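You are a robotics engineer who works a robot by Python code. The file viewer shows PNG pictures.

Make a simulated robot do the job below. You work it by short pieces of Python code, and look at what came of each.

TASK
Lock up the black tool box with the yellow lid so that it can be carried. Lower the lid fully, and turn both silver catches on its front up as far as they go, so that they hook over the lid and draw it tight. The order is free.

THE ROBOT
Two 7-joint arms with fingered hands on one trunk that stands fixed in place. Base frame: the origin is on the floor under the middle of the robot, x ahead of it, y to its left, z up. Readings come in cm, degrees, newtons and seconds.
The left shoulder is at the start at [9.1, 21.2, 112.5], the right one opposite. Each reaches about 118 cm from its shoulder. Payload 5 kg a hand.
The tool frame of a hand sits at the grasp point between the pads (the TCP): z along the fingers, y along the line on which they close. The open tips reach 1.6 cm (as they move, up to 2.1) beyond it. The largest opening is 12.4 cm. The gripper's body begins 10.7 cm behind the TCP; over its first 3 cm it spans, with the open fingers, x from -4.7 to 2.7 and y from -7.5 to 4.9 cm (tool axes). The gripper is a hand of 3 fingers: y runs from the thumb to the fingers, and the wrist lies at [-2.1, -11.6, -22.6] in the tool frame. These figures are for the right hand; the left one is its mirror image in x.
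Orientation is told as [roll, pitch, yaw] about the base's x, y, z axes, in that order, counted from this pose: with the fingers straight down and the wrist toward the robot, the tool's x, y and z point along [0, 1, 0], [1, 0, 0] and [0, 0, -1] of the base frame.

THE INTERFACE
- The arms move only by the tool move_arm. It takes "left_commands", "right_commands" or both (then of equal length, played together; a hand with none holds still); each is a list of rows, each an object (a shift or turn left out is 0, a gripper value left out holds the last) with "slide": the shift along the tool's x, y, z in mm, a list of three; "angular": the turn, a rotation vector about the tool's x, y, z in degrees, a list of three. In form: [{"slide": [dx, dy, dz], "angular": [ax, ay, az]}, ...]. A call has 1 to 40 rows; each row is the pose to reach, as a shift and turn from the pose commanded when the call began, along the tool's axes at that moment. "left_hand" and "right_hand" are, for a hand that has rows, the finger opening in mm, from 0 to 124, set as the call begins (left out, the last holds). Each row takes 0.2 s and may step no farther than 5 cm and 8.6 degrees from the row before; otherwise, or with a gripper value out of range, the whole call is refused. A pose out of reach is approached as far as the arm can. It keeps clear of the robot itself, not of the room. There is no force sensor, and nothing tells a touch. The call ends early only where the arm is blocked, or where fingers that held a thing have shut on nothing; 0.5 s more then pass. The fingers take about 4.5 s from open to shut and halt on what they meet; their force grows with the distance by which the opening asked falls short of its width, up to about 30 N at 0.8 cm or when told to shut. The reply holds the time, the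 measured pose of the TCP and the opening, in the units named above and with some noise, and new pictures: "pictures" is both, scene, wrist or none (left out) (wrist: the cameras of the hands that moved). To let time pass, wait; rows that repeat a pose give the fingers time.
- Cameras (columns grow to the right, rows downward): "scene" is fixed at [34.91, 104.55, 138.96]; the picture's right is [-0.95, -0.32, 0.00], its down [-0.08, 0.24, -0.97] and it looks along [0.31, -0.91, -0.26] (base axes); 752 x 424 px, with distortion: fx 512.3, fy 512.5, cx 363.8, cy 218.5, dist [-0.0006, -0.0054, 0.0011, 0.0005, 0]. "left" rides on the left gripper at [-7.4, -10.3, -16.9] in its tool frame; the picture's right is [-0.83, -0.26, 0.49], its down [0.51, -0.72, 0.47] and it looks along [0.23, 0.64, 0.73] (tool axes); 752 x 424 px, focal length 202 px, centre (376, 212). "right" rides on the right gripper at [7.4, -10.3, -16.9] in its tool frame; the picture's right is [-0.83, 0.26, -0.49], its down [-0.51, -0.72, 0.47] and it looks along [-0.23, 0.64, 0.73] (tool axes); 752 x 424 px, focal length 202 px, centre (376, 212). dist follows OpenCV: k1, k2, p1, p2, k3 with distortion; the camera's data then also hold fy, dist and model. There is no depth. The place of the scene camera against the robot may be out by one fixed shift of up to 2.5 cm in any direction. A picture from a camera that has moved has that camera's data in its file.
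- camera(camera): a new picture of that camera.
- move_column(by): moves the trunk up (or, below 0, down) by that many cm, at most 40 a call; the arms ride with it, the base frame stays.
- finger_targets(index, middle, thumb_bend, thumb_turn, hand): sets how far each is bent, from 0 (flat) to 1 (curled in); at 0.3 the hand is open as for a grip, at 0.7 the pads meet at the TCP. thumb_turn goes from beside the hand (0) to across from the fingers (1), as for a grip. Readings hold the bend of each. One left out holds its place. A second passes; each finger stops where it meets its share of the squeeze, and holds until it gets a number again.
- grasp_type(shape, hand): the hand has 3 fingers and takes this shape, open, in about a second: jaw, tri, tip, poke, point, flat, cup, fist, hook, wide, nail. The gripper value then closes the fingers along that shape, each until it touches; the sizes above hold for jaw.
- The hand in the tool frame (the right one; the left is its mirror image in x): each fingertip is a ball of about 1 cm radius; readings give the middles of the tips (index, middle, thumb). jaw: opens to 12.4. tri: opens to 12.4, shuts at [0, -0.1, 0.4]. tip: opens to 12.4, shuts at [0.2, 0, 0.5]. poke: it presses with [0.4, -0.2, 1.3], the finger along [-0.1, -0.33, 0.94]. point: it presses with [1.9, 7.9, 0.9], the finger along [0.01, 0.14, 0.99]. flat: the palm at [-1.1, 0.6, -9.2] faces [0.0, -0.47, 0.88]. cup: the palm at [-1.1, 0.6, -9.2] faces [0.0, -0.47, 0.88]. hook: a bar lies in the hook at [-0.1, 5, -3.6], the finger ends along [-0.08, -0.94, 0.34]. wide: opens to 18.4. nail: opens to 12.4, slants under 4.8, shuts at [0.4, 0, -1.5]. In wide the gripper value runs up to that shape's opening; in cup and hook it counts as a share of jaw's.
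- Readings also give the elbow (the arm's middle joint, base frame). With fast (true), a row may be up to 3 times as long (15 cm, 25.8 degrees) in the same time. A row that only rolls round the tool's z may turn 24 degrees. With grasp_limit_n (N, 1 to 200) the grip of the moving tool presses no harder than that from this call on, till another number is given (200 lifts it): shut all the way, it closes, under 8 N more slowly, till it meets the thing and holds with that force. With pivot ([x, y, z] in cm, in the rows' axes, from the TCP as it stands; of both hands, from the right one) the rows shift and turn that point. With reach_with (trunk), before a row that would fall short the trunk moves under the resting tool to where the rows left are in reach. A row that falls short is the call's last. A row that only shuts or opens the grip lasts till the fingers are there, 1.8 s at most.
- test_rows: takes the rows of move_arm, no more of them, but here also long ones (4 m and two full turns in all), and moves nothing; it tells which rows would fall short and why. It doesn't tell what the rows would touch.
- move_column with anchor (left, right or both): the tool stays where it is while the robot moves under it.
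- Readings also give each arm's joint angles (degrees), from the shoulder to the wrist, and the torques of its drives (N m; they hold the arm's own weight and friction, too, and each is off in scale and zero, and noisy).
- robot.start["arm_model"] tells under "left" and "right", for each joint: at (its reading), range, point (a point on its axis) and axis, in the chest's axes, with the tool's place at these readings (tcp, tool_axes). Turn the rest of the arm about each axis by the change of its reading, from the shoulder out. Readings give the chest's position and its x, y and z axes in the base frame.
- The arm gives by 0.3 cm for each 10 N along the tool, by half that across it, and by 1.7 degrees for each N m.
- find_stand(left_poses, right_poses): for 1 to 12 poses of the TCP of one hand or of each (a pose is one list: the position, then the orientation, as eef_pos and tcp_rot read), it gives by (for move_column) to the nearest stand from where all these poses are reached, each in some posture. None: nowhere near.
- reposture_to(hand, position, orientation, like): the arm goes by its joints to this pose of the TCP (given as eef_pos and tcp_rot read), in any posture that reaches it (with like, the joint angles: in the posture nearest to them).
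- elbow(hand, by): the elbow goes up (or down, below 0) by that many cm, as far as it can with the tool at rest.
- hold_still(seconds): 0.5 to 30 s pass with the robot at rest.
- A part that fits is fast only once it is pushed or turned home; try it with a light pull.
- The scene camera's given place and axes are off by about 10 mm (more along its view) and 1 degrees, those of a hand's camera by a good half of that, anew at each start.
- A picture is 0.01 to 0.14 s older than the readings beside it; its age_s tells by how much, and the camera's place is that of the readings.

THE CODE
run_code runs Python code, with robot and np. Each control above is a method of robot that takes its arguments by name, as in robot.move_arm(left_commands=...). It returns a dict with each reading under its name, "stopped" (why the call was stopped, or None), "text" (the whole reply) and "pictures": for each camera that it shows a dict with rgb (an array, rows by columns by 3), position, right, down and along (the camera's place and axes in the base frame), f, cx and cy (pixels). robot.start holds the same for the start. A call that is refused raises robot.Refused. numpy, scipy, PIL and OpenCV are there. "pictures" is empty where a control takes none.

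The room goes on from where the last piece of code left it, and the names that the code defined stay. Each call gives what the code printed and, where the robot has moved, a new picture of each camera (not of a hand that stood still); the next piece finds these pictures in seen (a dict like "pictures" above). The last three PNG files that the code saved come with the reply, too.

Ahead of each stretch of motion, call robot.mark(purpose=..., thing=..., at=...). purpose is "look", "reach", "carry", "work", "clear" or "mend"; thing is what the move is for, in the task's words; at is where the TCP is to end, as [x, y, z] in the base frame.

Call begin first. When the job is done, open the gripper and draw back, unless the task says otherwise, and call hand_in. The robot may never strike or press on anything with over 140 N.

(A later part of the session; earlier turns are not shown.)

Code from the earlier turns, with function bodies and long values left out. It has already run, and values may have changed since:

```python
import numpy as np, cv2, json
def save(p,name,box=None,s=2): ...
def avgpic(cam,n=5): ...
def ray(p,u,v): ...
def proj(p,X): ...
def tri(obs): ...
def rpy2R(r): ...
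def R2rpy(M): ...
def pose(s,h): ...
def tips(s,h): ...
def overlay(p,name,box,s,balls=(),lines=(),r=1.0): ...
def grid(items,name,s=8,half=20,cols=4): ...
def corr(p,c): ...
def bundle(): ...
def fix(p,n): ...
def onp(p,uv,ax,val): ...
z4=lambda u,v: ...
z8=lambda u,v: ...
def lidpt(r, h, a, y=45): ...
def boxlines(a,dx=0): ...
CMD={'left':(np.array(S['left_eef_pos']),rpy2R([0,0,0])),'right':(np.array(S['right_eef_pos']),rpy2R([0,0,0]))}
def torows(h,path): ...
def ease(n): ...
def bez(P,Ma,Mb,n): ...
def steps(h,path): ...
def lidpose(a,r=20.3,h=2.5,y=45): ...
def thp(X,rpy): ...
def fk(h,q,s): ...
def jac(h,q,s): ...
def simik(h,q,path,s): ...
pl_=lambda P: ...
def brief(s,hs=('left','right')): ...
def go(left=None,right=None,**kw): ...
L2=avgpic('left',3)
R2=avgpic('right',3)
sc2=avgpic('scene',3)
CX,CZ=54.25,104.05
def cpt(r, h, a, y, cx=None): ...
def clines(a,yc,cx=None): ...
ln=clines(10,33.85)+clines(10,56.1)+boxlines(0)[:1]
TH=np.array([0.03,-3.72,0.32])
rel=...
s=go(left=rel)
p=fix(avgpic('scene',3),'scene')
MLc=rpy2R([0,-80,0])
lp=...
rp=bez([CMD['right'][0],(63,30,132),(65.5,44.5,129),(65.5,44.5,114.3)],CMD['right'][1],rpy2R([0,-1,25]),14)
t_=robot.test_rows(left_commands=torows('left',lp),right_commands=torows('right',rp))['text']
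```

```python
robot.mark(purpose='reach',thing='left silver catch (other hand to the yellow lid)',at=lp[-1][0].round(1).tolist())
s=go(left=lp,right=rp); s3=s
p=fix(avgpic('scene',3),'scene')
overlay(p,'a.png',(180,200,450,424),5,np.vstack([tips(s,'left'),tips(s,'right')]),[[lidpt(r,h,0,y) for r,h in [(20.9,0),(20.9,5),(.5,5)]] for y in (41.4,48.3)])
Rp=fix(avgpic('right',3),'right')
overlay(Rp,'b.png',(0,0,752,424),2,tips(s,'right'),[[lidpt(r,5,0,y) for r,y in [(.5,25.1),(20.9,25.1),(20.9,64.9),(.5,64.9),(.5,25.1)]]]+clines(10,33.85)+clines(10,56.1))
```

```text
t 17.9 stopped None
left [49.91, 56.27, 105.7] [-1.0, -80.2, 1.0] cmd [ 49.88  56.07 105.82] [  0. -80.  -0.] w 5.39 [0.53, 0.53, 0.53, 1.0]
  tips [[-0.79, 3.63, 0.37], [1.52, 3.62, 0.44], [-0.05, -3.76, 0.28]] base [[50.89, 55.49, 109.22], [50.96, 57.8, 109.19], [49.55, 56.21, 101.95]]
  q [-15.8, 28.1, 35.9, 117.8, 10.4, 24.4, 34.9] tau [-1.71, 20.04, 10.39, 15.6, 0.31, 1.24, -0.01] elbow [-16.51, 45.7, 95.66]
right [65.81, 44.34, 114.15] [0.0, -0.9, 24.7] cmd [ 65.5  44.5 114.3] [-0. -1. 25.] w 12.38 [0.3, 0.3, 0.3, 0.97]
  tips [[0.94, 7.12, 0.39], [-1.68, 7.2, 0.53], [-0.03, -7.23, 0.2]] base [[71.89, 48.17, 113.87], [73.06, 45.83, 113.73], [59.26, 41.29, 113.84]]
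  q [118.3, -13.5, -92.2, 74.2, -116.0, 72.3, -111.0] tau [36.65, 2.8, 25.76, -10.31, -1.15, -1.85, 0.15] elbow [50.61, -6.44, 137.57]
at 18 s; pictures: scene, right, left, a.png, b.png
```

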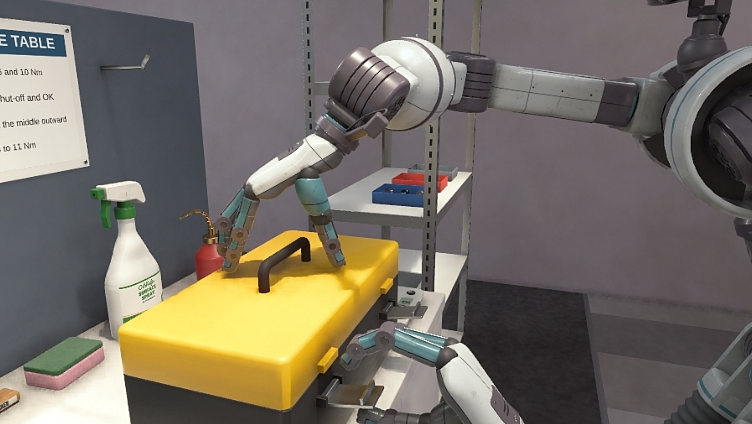

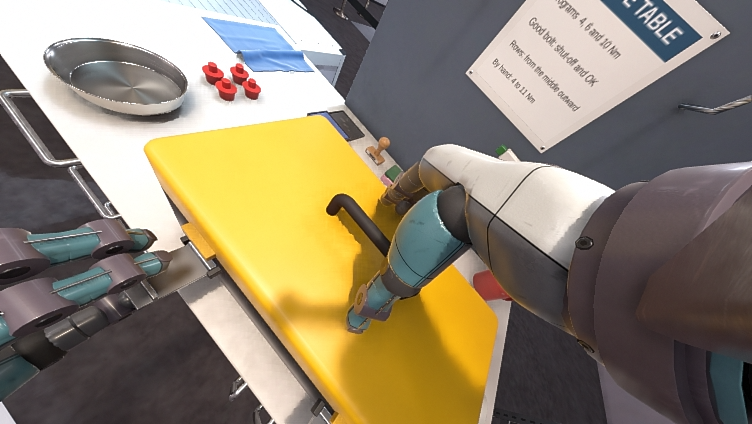

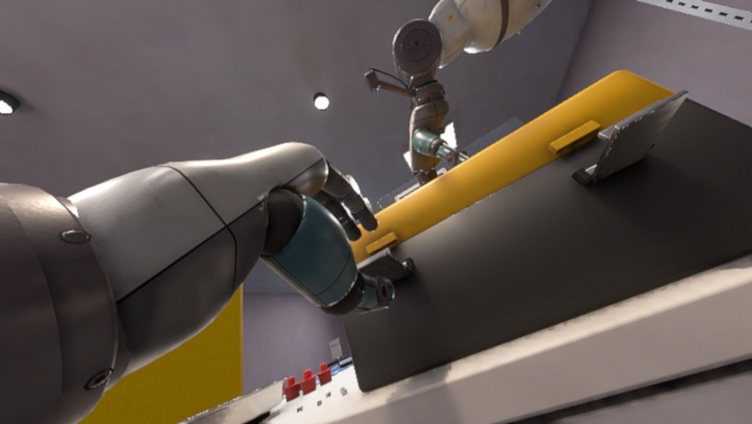

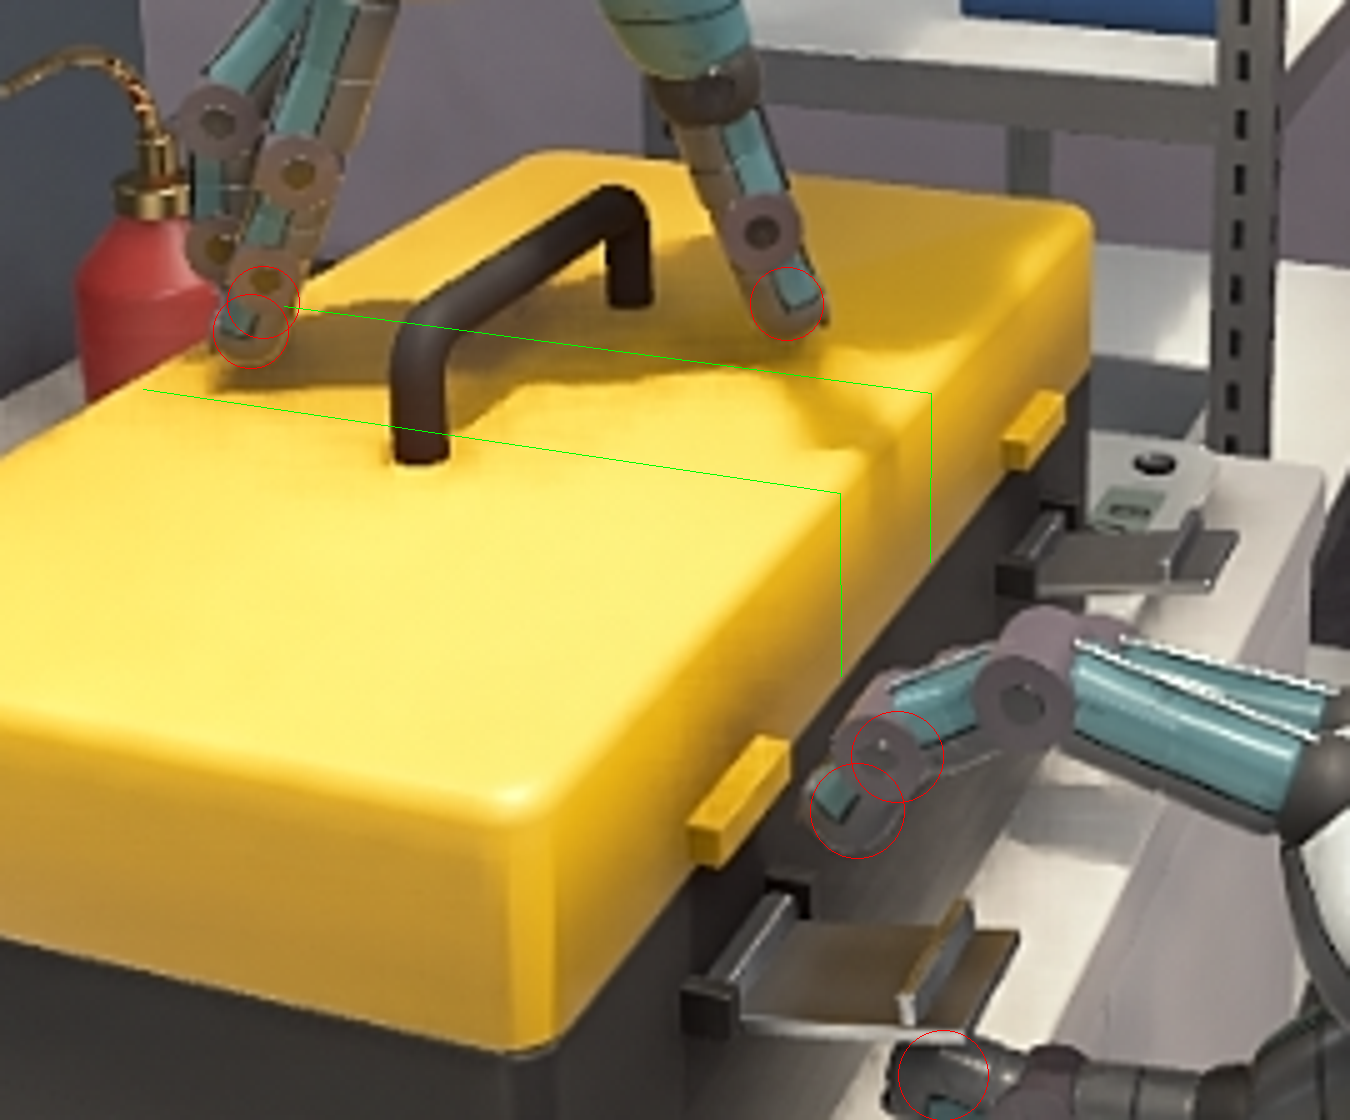

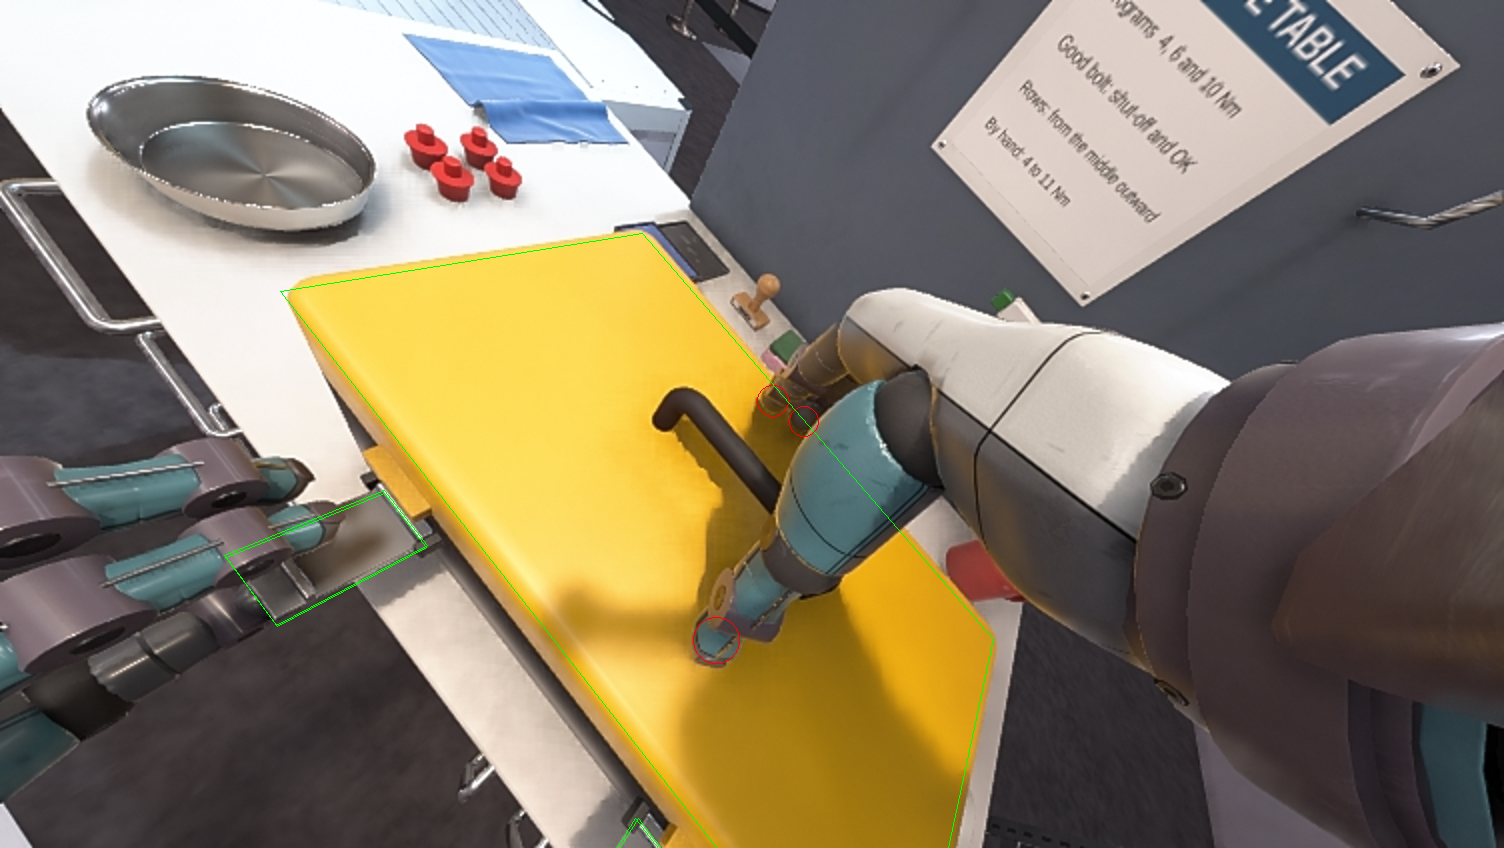

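```python
def force(h,s,sref):
    J=jac(h,s[h+'_joint angles'],s);J[:3]/=100
    dt=np.array(s[h+'_joint torques'])-np.array(sref[h+'_joint torques'])
    W=np.diag([1,1,1,1,2,2,2.])
    return np.linalg.lstsq(W@J[:3].T,W@dt,rcond=None)[0].round(1)
def cth(a,y,yaw=0,r=4.75,cx=None): return thp(cpt(r,1.72,a,y,cx),[0,-80,yaw])
lp=[cth(a,56.0) for a in (3,10,18,27,36,45,54,62,69,74)]
p0,M0=CMD['right']
rp=[(p0+[-0.3*min(1,d/.8),0,-d],M0) for d in (.4,.8,1.05,1.3,1.5,1.5,1.5,1.5,1.5,1.5)]
robot.mark(purpose='work',thing='left silver catch',at=lp[-1][0].round(1).tolist())
s=go(left=lp,right=rp); s4=s
print(force('right',s,s3),force('left',s,s3))
p=fix(avgpic('scene',3),'scene')
overlay(p,'a.png',(280,310,400,424),9,tips(s,'left')[2:],clines(74,56.1))
save(avgpic('right',3),'b.png',(110,170,290,320),7)
```

```text
t 21.0 stopped None
left [51.74, 56.19, 111.65] [-0.5, -80.2, 0.6] cmd [ 51.62  55.97 111.86] [  0. -80.   0.] w 5.38 [0.53, 0.53, 0.53, 1.0]
  tips [[-0.79, 3.63, 0.37], [1.52, 3.62, 0.44], [0.02, -3.73, 0.39]] base [[52.72, 55.41, 115.17], [52.79, 57.72, 115.14], [51.49, 56.2, 107.91]]
  q [-14.1, 31.5, 38.3, 121.7, 12.2, 17.1, 36.4] tau [-1.14, 22.02, 11.64, 14.16, 0.15, 1.22, 0.01] elbow [-14.9, 47.93, 96.51]
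right [65.44, 44.24, 113.7] [-0.2, -1.8, 25.0] cmd [ 65.2  44.5 112.8] [-0. -1. 25.] w 12.37 [0.3, 0.3, 0.29, 0.96]
  tips [[0.94, 7.12, 0.39], [-1.56, 7.21, 0.53], [0.09, -7.37, 0.17]] base [[71.5, 48.1, 113.53], [72.65, 45.88, 113.4], [58.73, 41.21, 113.3]]
  q [118.1, -13.5, -93.0, 75.2, -117.4, 71.7, -109.9] tau [26.92, -3.68, 18.93, -5.71, 1.29, -1.68, 0.2] elbow [50.33, -6.56, 137.06]
[ -5.2   2.4 -15.3] [3.5 2.6 1.3]
at 21 s; pictures: scene, right, left, a.png, b.png
```

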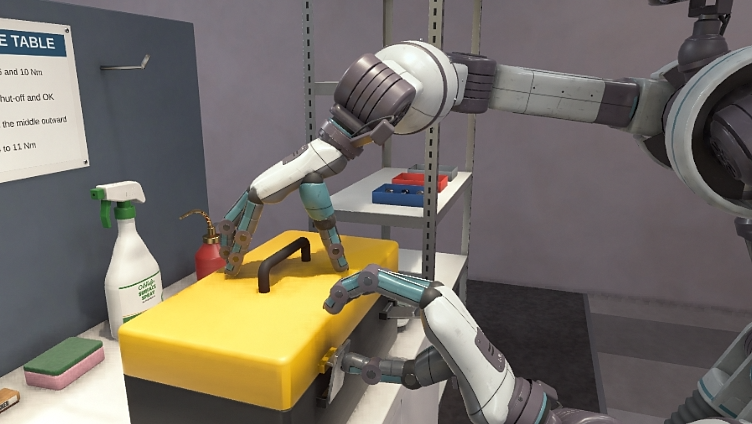

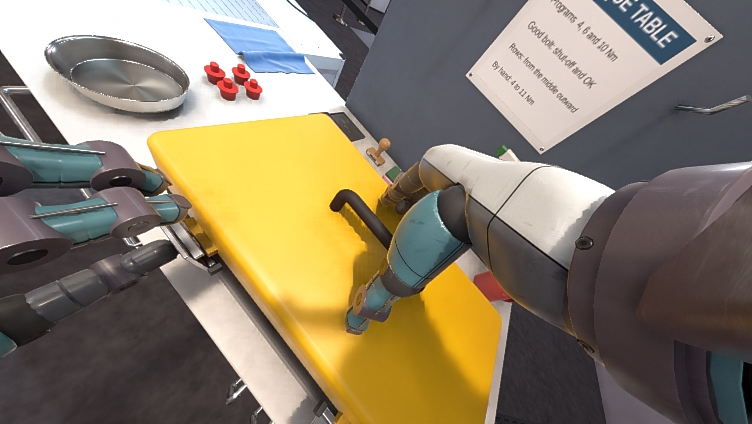

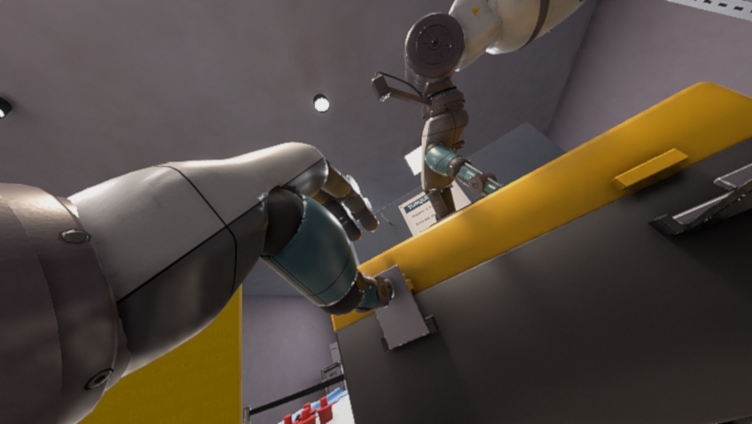

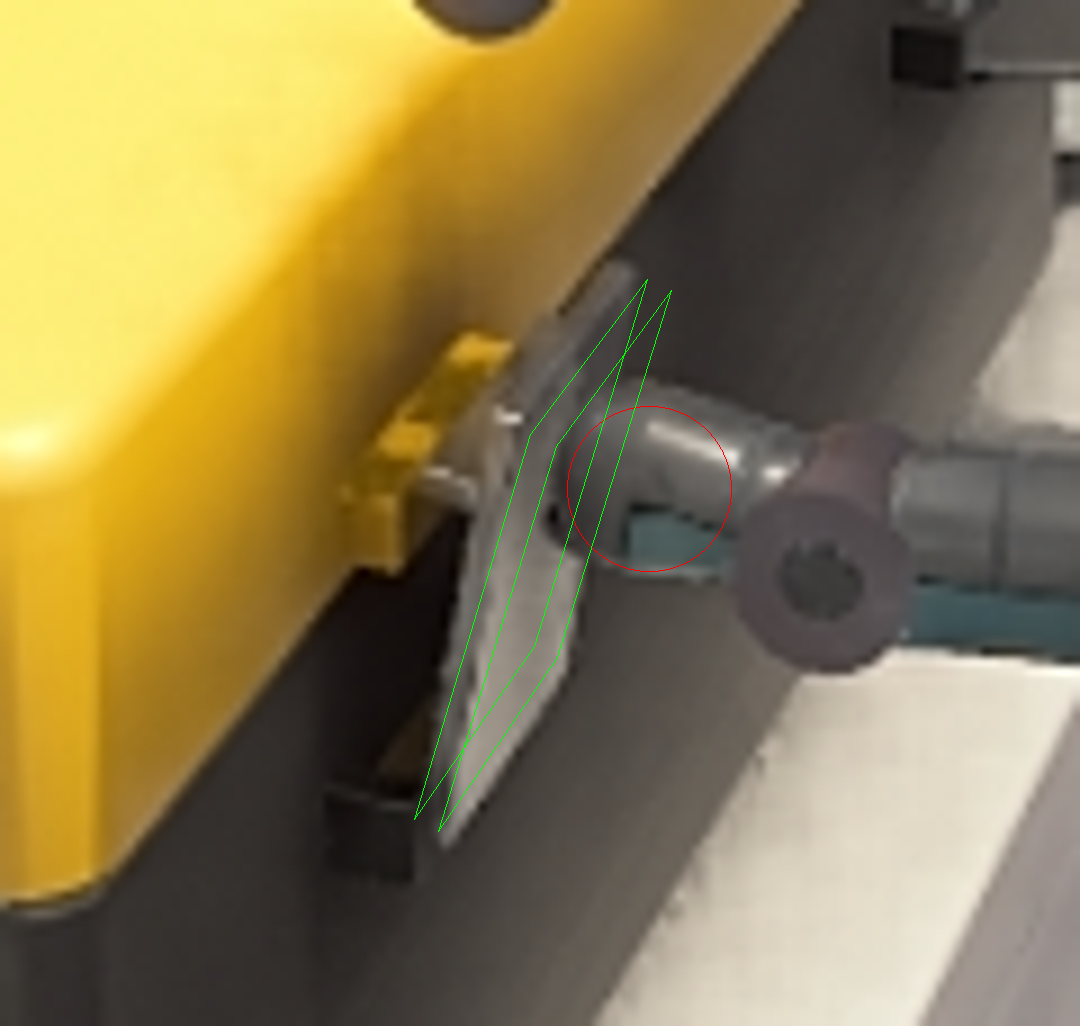

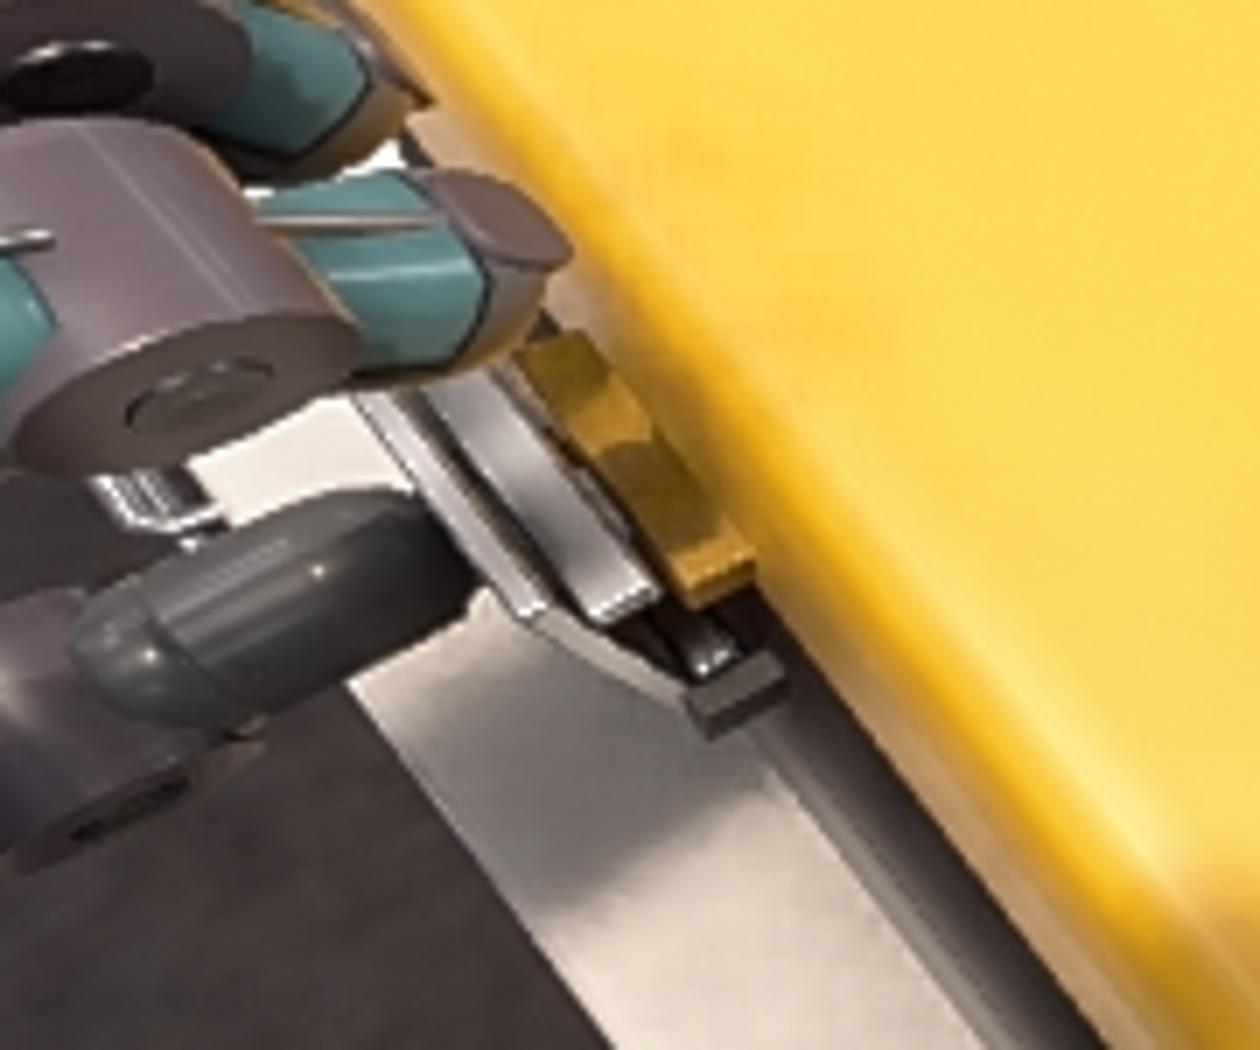

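```python
print(CMD['left'][0]+MLc@TH)
lp=[thp((x,56.0,z),[0,-80,0]) for x,z in [(51.65,108.3),(52.0,108.4),(52.3,108.5),(52.55,108.52)]]
robot.mark(purpose='work',thing='left silver catch',at=lp[-1][0].round(1).tolist())
s=go(left=lp); s5=s
print(force('right',s,s3),force('left',s,s4))
p=fix(avgpic('scene',3),'scene')
overlay(p,'a.png',(280,310,400,424),9,tips(s,'left')[2:],clines(90,56.1))
save(avgpic('right',3),'b.png',(110,170,290,320),7)
```

```text
[ 51.28735244  56.         108.1418968 ]
t 22.3 stopped None
left [52.64, 56.09, 112.25] [0.0, -79.4, 0.0] cmd [ 52.88  55.97 112.24] [  0. -80.   0.] w 5.58 [0.53, 0.53, 0.52, 1.0]
  tips [[-0.79, 3.63, 0.37], [1.52, 3.62, 0.44], [0.14, -3.95, 0.31]] base [[53.67, 55.3, 115.75], [53.74, 57.61, 115.73], [52.22, 56.23, 108.31]]
  q [-13.4, 32.7, 38.0, 121.7, 12.3, 15.2, 36.5] tau [0.43, 25.0, 10.64, 13.58, 0.11, 0.91, 0.06] elbow [-14.26, 48.94, 96.65]
[ -5.    1.8 -14.9] [9.6 0.  0.7]
at 22 s; pictures: scene, left, a.png, b.png
```

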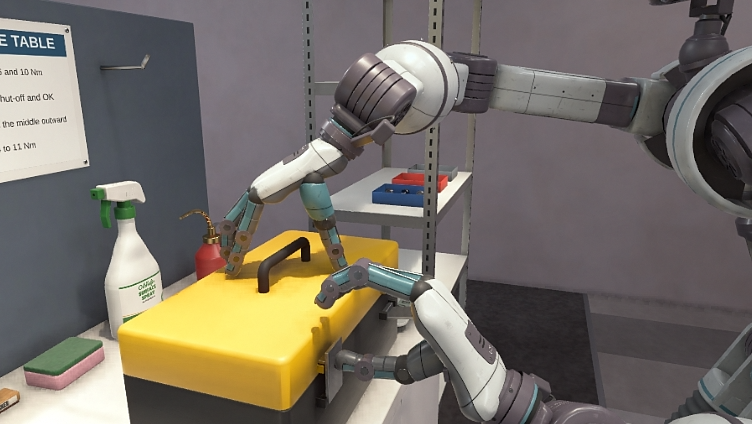

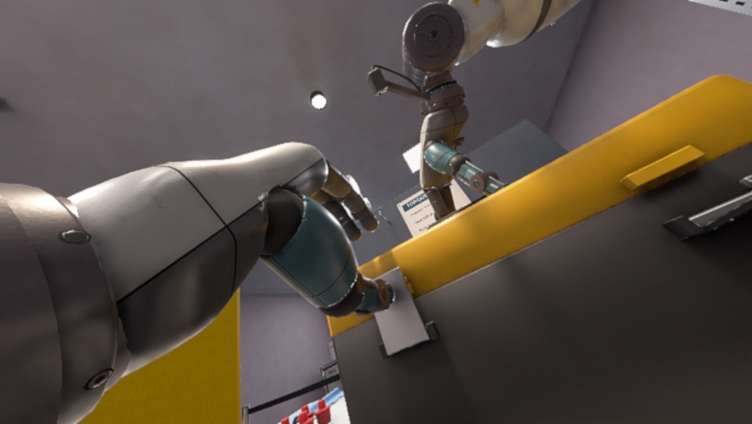

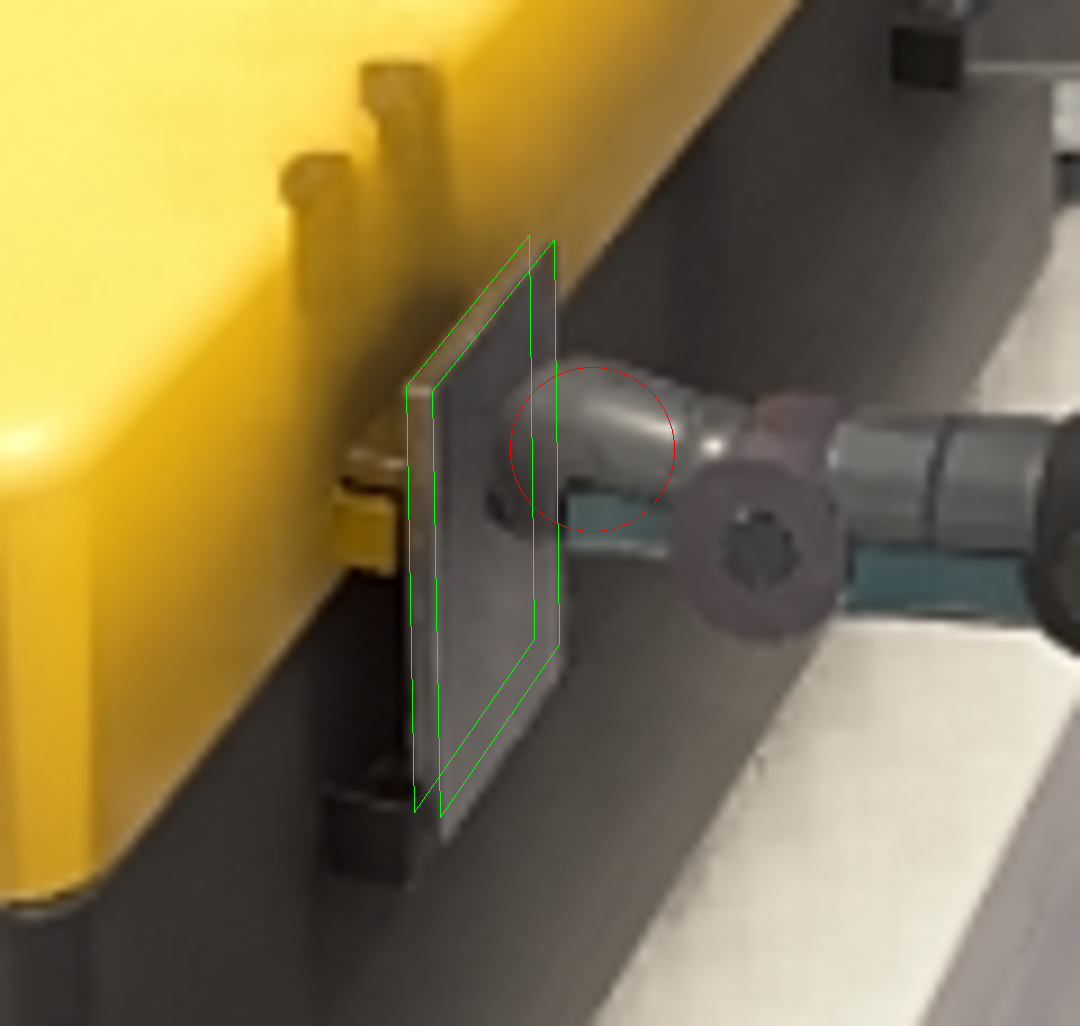

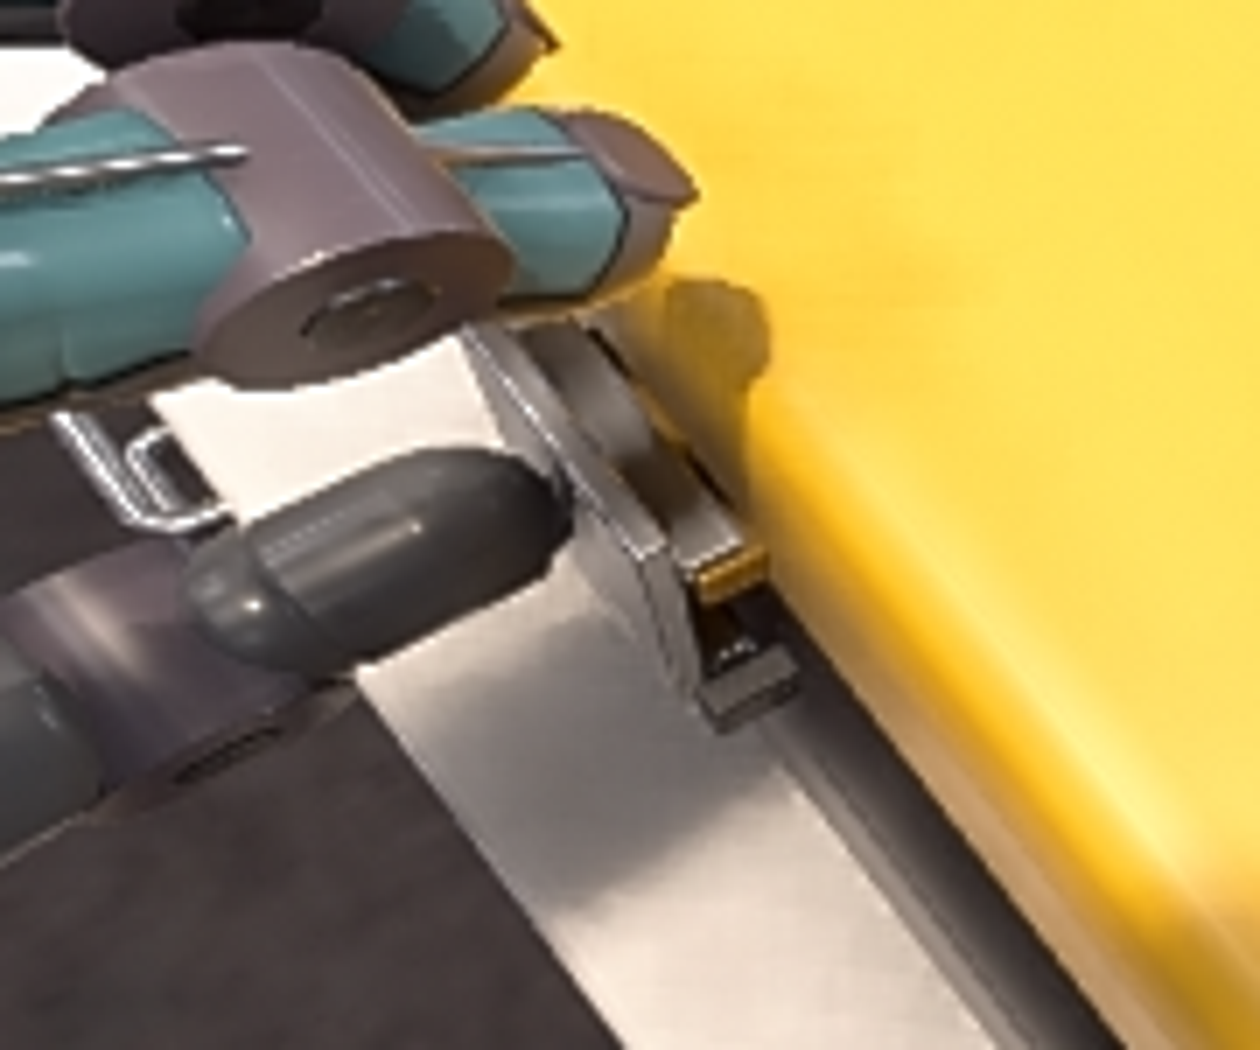

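```python
for yaw in (0,-12):
    M1=rpy2R([0,-80,yaw])
    b=bez([(52.55,56,108.52),(48.3,55.5,108.3),(49.3,48,100.5),(49.4,41,101.3),(49.5,33.75,102.1)],MLc,M1,12)
    lp=[(p-M@TH,M) for p,M in b]
    sw=[cth(a,33.75,yaw) for a in (3,10,18,27,36,45,54,62,69,74)]+[thp((x,33.75,z),[0,-80,yaw]) for x,z in [(51.65,108.3),(52.0,108.4),(52.3,108.5),(52.6,108.52)]]
    print(robot.test_rows(left_commands=torows('left',lp+sw))['text'],steps('left',lp+sw))
    simik('left',s['left_joint angles'],(lp+sw)[7::3],s)
print(np.round([p for p,M in b],1))
```

```text
every row is in reach
left fingertips at the last pose, as now bent (base frame): [[54.0, 33.0, 115.6], [54.0, 35.3, 115.6], [52.6, 33.9, 108.2]] (np.float64(3.051373685546958), np.float64(1.248044345769926e-14))
[ 49.7  41.9 105.5] [  0. -80.  -0.] [-14.  17.  26. 130.   5.  16.  26.] err 0.0 elb [-18.  37.  92.] wr [25. 44. 98.]
[ 49.8  34.9 105.7] [  0. -80.  -0.] [-13.  12.  19. 135.   1.  13.  22.] err 0.0 elb [-18.  32.  90.] wr [26. 37. 98.]
[ 49.6  33.7 106.9] [  0. -80.   0.] [-13.  11.  19. 137.   1.  11.  21.] err 0.0 elb [-18.  32.  90.] wr [25. 36. 99.]
[ 49.7  33.7 109.2] [  0. -80.   0.] [-12.  12.  19. 139.   1.   7.  22.] err 0.0 elb [-17.  32.  90.] wr [ 26.  36. 102.]
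[ 50.8  33.7 111.2] [  0. -80.   0.] [-10.  14.  19. 141.   1.   4.  22.] err 0.0 elb [-15.  33.  89.] wr [ 27.  36. 104.]
[ 52.   33.7 112. ] [  0. -80.   0.] [ -8.  14.  19. 140.   2.   2.  22.] err 0.0 elb [-14.  34.  88.] wr [ 28.  36. 105.]
[ 52.9  33.7 112.2] [  0. -80.   0.] [ -6.  15.  19. 140.   1.   1.  22.] err 0.0 elb [-12.  34.  88.] wr [ 29.  36. 105.]
every row is in reach
left fingertips at the last pose, as now bent (base frame): [[53.8, 32.8, 115.6], [54.3, 35.0, 115.6], [52.6, 33.9, 108.2]] (np.float64(3.0584857211753835), np.float64(1.3159722222222339))
[ 49.7  41.8 105.5] [ -0. -80.  -9.] [-17.  26.  26. 127.   7.  22.  32.] err 0.0 elb [-18.  43.  95.] wr [26. 48. 98.]
[ 49.8  34.9 105.7] [  0. -80. -11.] [-16.  24.  20. 131.   5.  19.  29.] err 0.0 elb [-18.  42.  94.] wr [26. 42. 98.]
[ 49.6  33.7 106.9] [ -0. -80. -12.] [-16.  24.  20. 134.   5.  18.  29.] err 0.0 elb [-18.  42.  94.] wr [26. 41. 99.]
[ 49.7  33.7 109.2] [ -0. -80. -12.] [-15.  25.  21. 136.   6.  15.  30.] err 0.0 elb [-17.  42.  94.] wr [ 26.  41. 102.]
[ 50.8  33.7 111.2] [ -0. -80. -12.] [-13.  26.  21. 137.   6.  11.  30.] err 0.0 elb [-16.  43.  94.] wr [ 28.  41. 104.]
[ 52.   33.7 112. ] [ -0. -80. -12.] [-11.  27.  21. 137.   7.  10.  31.] err 0.0 elb [-14.  44.  93.] wr [ 29.  41. 105.]
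[ 52.9  33.7 112.2] [ -0. -80. -12.] [ -9.  27.  20. 136.   7.   9.  31.] err 0.0 elb [-13.  44.  93.] wr [ 30.  41. 105.]
[[ 51.9  55.8 108.4]
 [ 51.1  55.3 108. ]
 [ 50.3  54.3 107.1]
 [ 49.7  52.7 105.9]
 [ 49.4  50.4 104.5]
 [ 49.3  47.7 103.3]
 [ 49.3  44.8 102.3]
 [ 49.3  41.9 101.8]
 [ 49.4  39.2 101.7]
 [ 49.5  36.8 101.8]
 [ 49.5  35.  102. ]
 [ 49.5  33.8 102.1]]
at 22 s; pictures: scene
```

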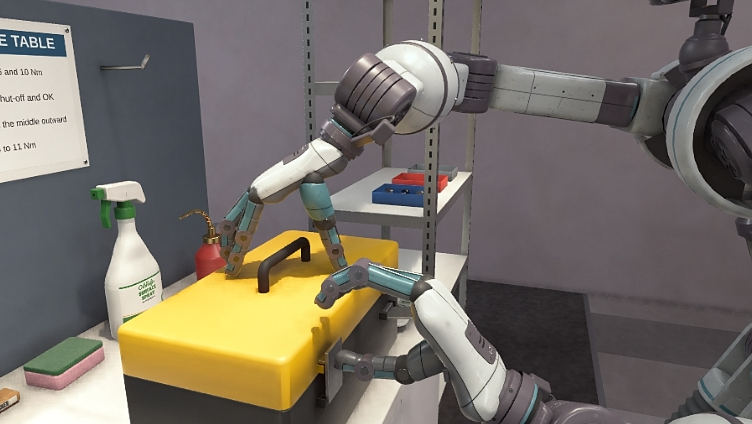

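```python
robot.mark(purpose='reach',thing='right silver catch',at=lp[-1][0].round(1).tolist())
s=go(left=lp); s6=s
p=fix(avgpic('scene',3),'scene')
overlay(p,'a.png',(290,270,460,424),7,tips(s,'left')[2:],clines(90,56.1)+clines(10,33.85))
overlay(fix(avgpic('left',3),'left'),'b.png',(300,200,480,340),6,tips(s,'left')[2:],clines(10,33.85))
```

```text
t 25.2 stopped None
left [49.65, 33.62, 105.8] [1.8, -80.2, -13.4] cmd [ 49.82  33.65 105.82] [  0. -80. -12.] w 5.42 [0.53, 0.53, 0.53, 1.0]
  tips [[-0.79, 3.63, 0.37], [1.52, 3.62, 0.44], [0.04, -3.68, 0.28]] base [[50.45, 32.63, 109.31], [50.98, 34.88, 109.3], [49.32, 33.75, 102.13]]
  q [-15.5, 22.8, 19.1, 132.4, 3.0, 19.3, 29.6] tau [-2.3, 12.96, 7.43, 16.53, 0.31, 1.28, 0.1] elbow [-17.6, 40.66, 93.53]
at 28 s; pictures: scene, right, left, a.png, b.png
```

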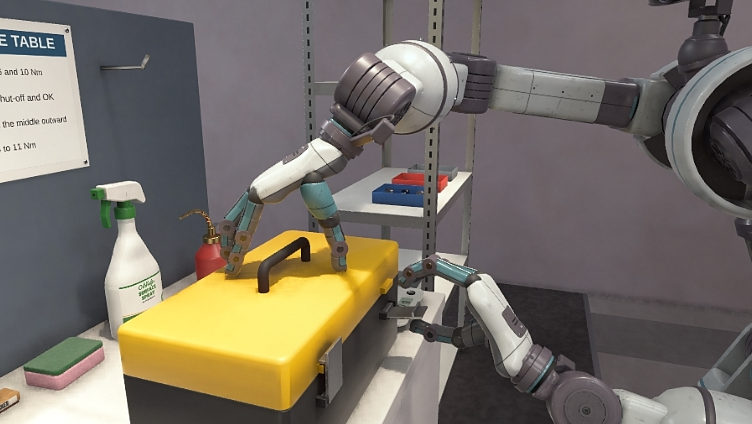

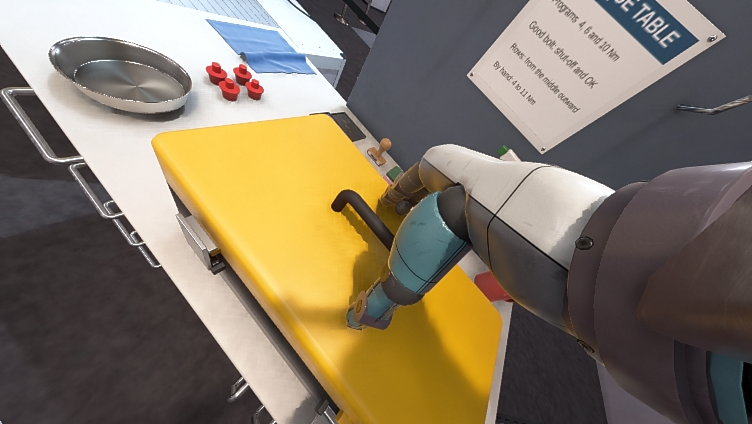

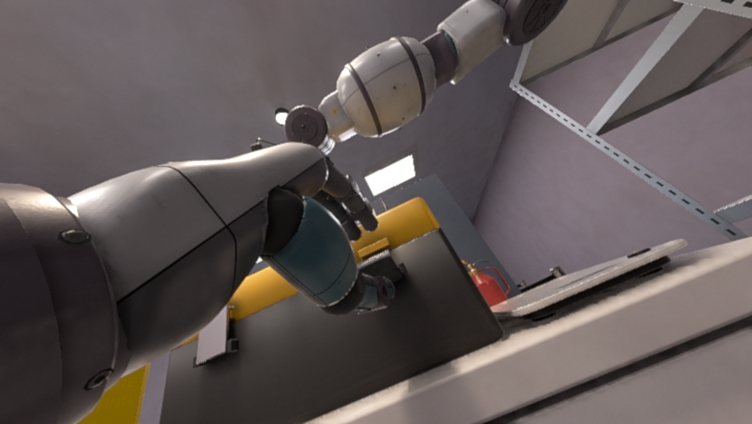

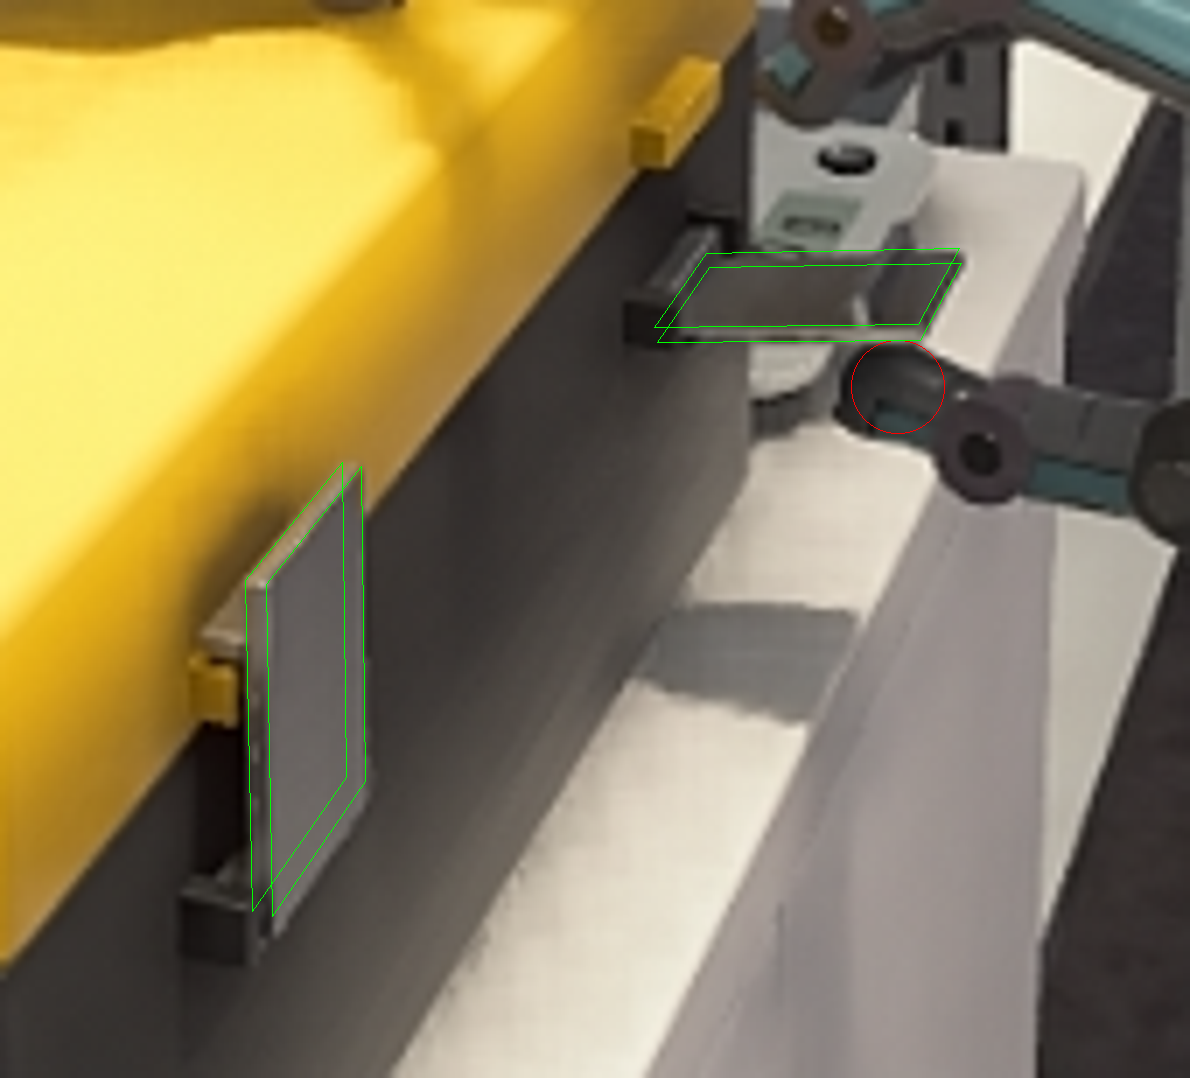

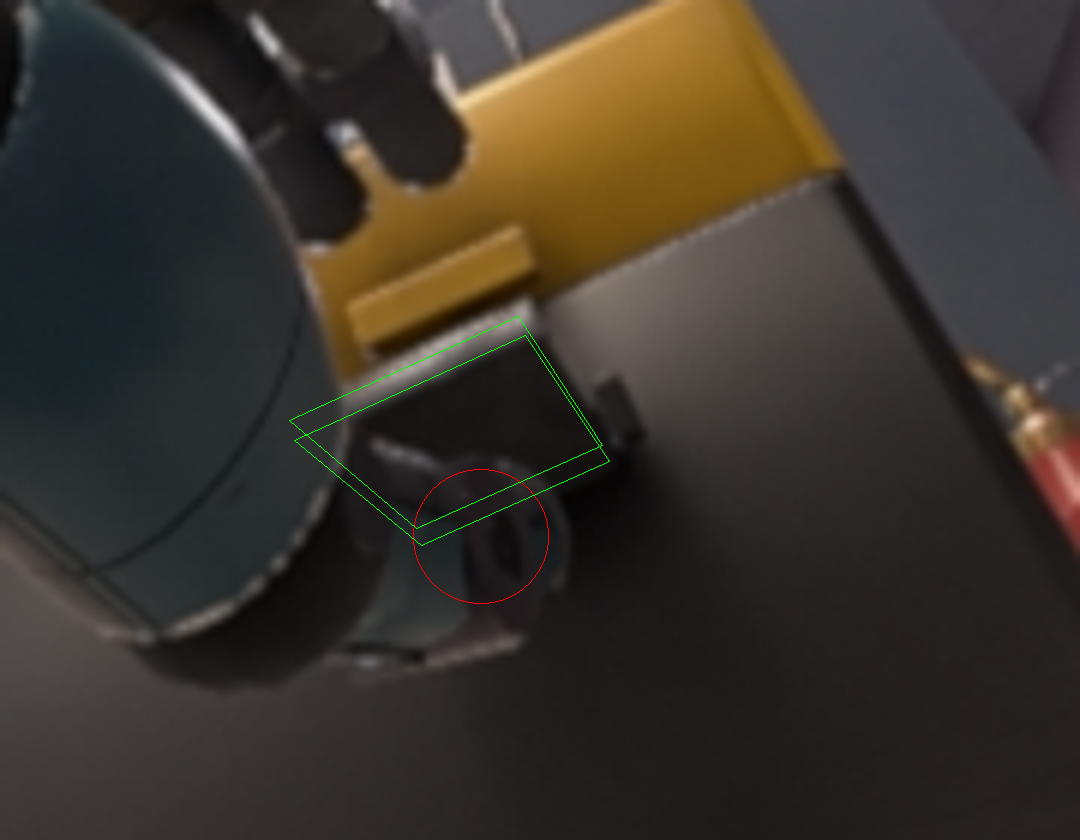

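```python
brief(s5,['right']);brief(s6,['right']);print(force('right',s6,s3))
print(robot.test_rows(right_commands=[{'slide':[0,0,0]}])['text'])
r=robot.camera(camera='right');print(r['text'],r['pictures']['right']['position'])
p,M=pose(s6,'right');print(p+M@[7.4,-10.3,-16.9])
overlay(fix(avgpic('scene',3),'scene'),'a.png',(200,130,400,300),6,tips(s6,'right'))
```

```text
t 22.3 stopped None
right [65.15, 44.42, 113.61] [-0.2, -1.7, 25.0] cmd [ 65.2  44.5 112.8] [-0. -1. 25.] w 12.21 [0.3, 0.3, 0.31, 0.97]
  tips [[0.94, 7.12, 0.39], [-1.59, 7.22, 0.53], [-0.08, -7.21, 0.27]] base [[71.21, 48.28, 113.43], [72.38, 46.03, 113.3], [58.66, 41.3, 113.13]]
  q [118.0, -13.5, -93.0, 75.1, -117.3, 71.7, -110.0] tau [26.39, -2.81, 19.95, -6.22, 1.38, -1.57, 0.15] elbow [50.33, -6.56, 137.06]
t 25.2 stopped None
right [65.19, 44.4, 113.59] [-0.2, -1.9, 25.1] cmd [ 65.2  44.5 112.8] [-0. -1. 25.] w 11.63 [0.3, 0.3, 0.35, 0.98]
  tips [[0.94, 7.12, 0.39], [-1.46, 7.27, 0.46], [0.02, -7.39, 0.25]] base [[71.25, 48.27, 113.43], [72.4, 46.17, 113.38], [58.5, 41.29, 113.1]]
  q [118.2, -13.5, -92.9, 75.4, -117.5, 71.7, -109.9] tau [26.8, -2.18, 19.47, -6.59, 1.11, -1.54, 0.16] elbow [50.55, -6.61, 137.27]
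[ -4.    1.8 -15. ]
every row is in reach
right fingertips at the last pose, as now bent (base frame): [[71.2, 48.3, 112.6], [72.3, 46.1, 112.5], [58.7, 41.6, 112.6]]
taken [ 52.46  46.63 130.27]
[ 52.19705648  46.55041396 130.11329079]
at 31 s; pictures: scene, a.png
```

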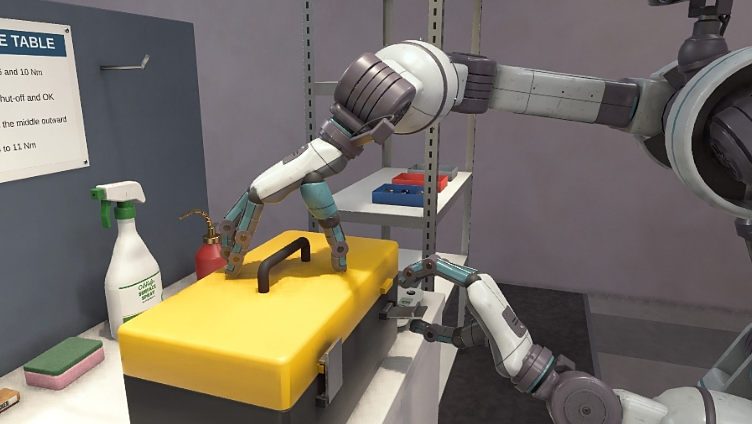

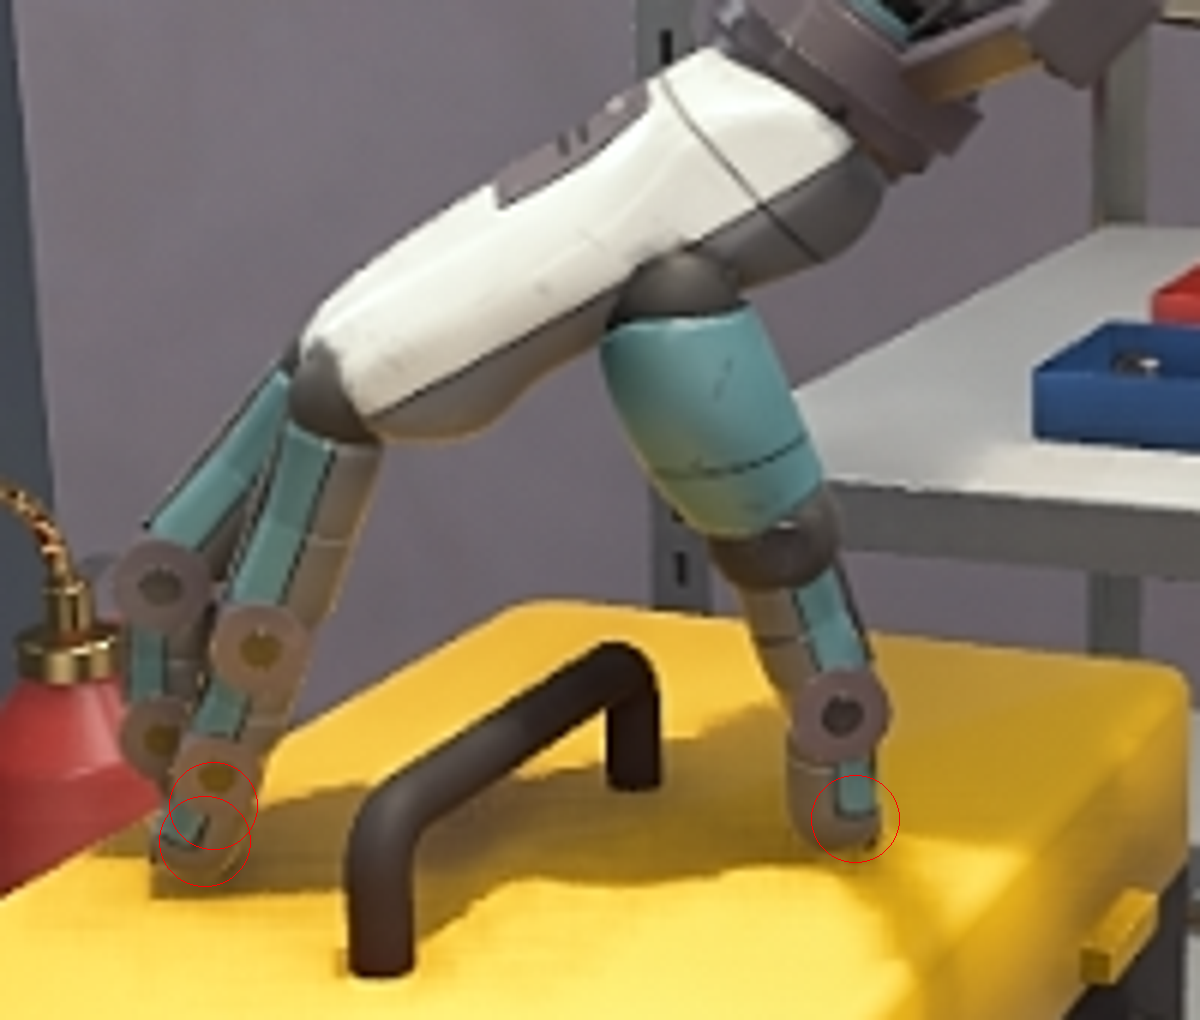

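```python
sw=[cth(a,33.8,-12) for a in (3,10,18,27,36,45,54,62,69,74)]+[thp((x,33.8,z),[0,-80,-12]) for x,z in [(51.7,108.3),(52.05,108.4),(52.4,108.48),(52.65,108.5)]]
robot.mark(purpose='work',thing='right silver catch',at=sw[-1][0].round(1).tolist())
s=go(left=sw,pictures='both'); s7=s
brief(s,['right'])
print(force('right',s,s3),force('left',s,s6))
p=fix(s['pictures']['scene'],'scene')
overlay(p,'a.png',(350,255,440,335),12,tips(s,'left')[2:],clines(90,33.85))
overlay(p,'b.png',(290,260,460,424),7)
```

```text
t 35.1 stopped None
left [52.68, 33.75, 112.29] [1.0, -79.7, -12.8] cmd [ 52.97  33.7  112.22] [ -0. -80. -12.] w 5.56 [0.53, 0.53, 0.52, 1.0]
  tips [[-0.79, 3.63, 0.37], [1.52, 3.62, 0.44], [-0.1, -3.93, 0.23]] base [[53.51, 32.76, 115.79], [54.05, 35.01, 115.78], [52.2, 33.76, 108.38]]
  q [-9.9, 27.4, 20.6, 136.4, 5.5, 8.5, 31.8] tau [1.56, 14.77, 8.25, 13.99, -0.11, 0.78, -0.43] elbow [-12.83, 44.1, 92.7]
t 35.1 stopped None
right [65.26, 44.49, 113.75] [-0.1, -1.6, 25.4] cmd [ 65.2  44.5 112.8] [-0. -1. 25.] w 11.2 [0.3, 0.29, 0.38, 0.97]
  tips [[0.94, 7.12, 0.39], [-1.54, 7.31, 0.45], [0.22, -6.91, 0.19]] base [[71.3, 48.4, 113.56], [72.53, 46.24, 113.51], [58.93, 41.73, 113.37]]
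  q [118.1, -13.5, -92.7, 75.0, -116.9, 71.8, -110.5] tau [27.71, -1.21, 18.78, -6.82, 0.97, -1.17, 0.19] elbow [50.28, -6.41, 137.13]
[ -3.8   0.1 -14.3] [14.5  0.6  2.7]
at 36 s; pictures: scene, left, a.png, b.png
```

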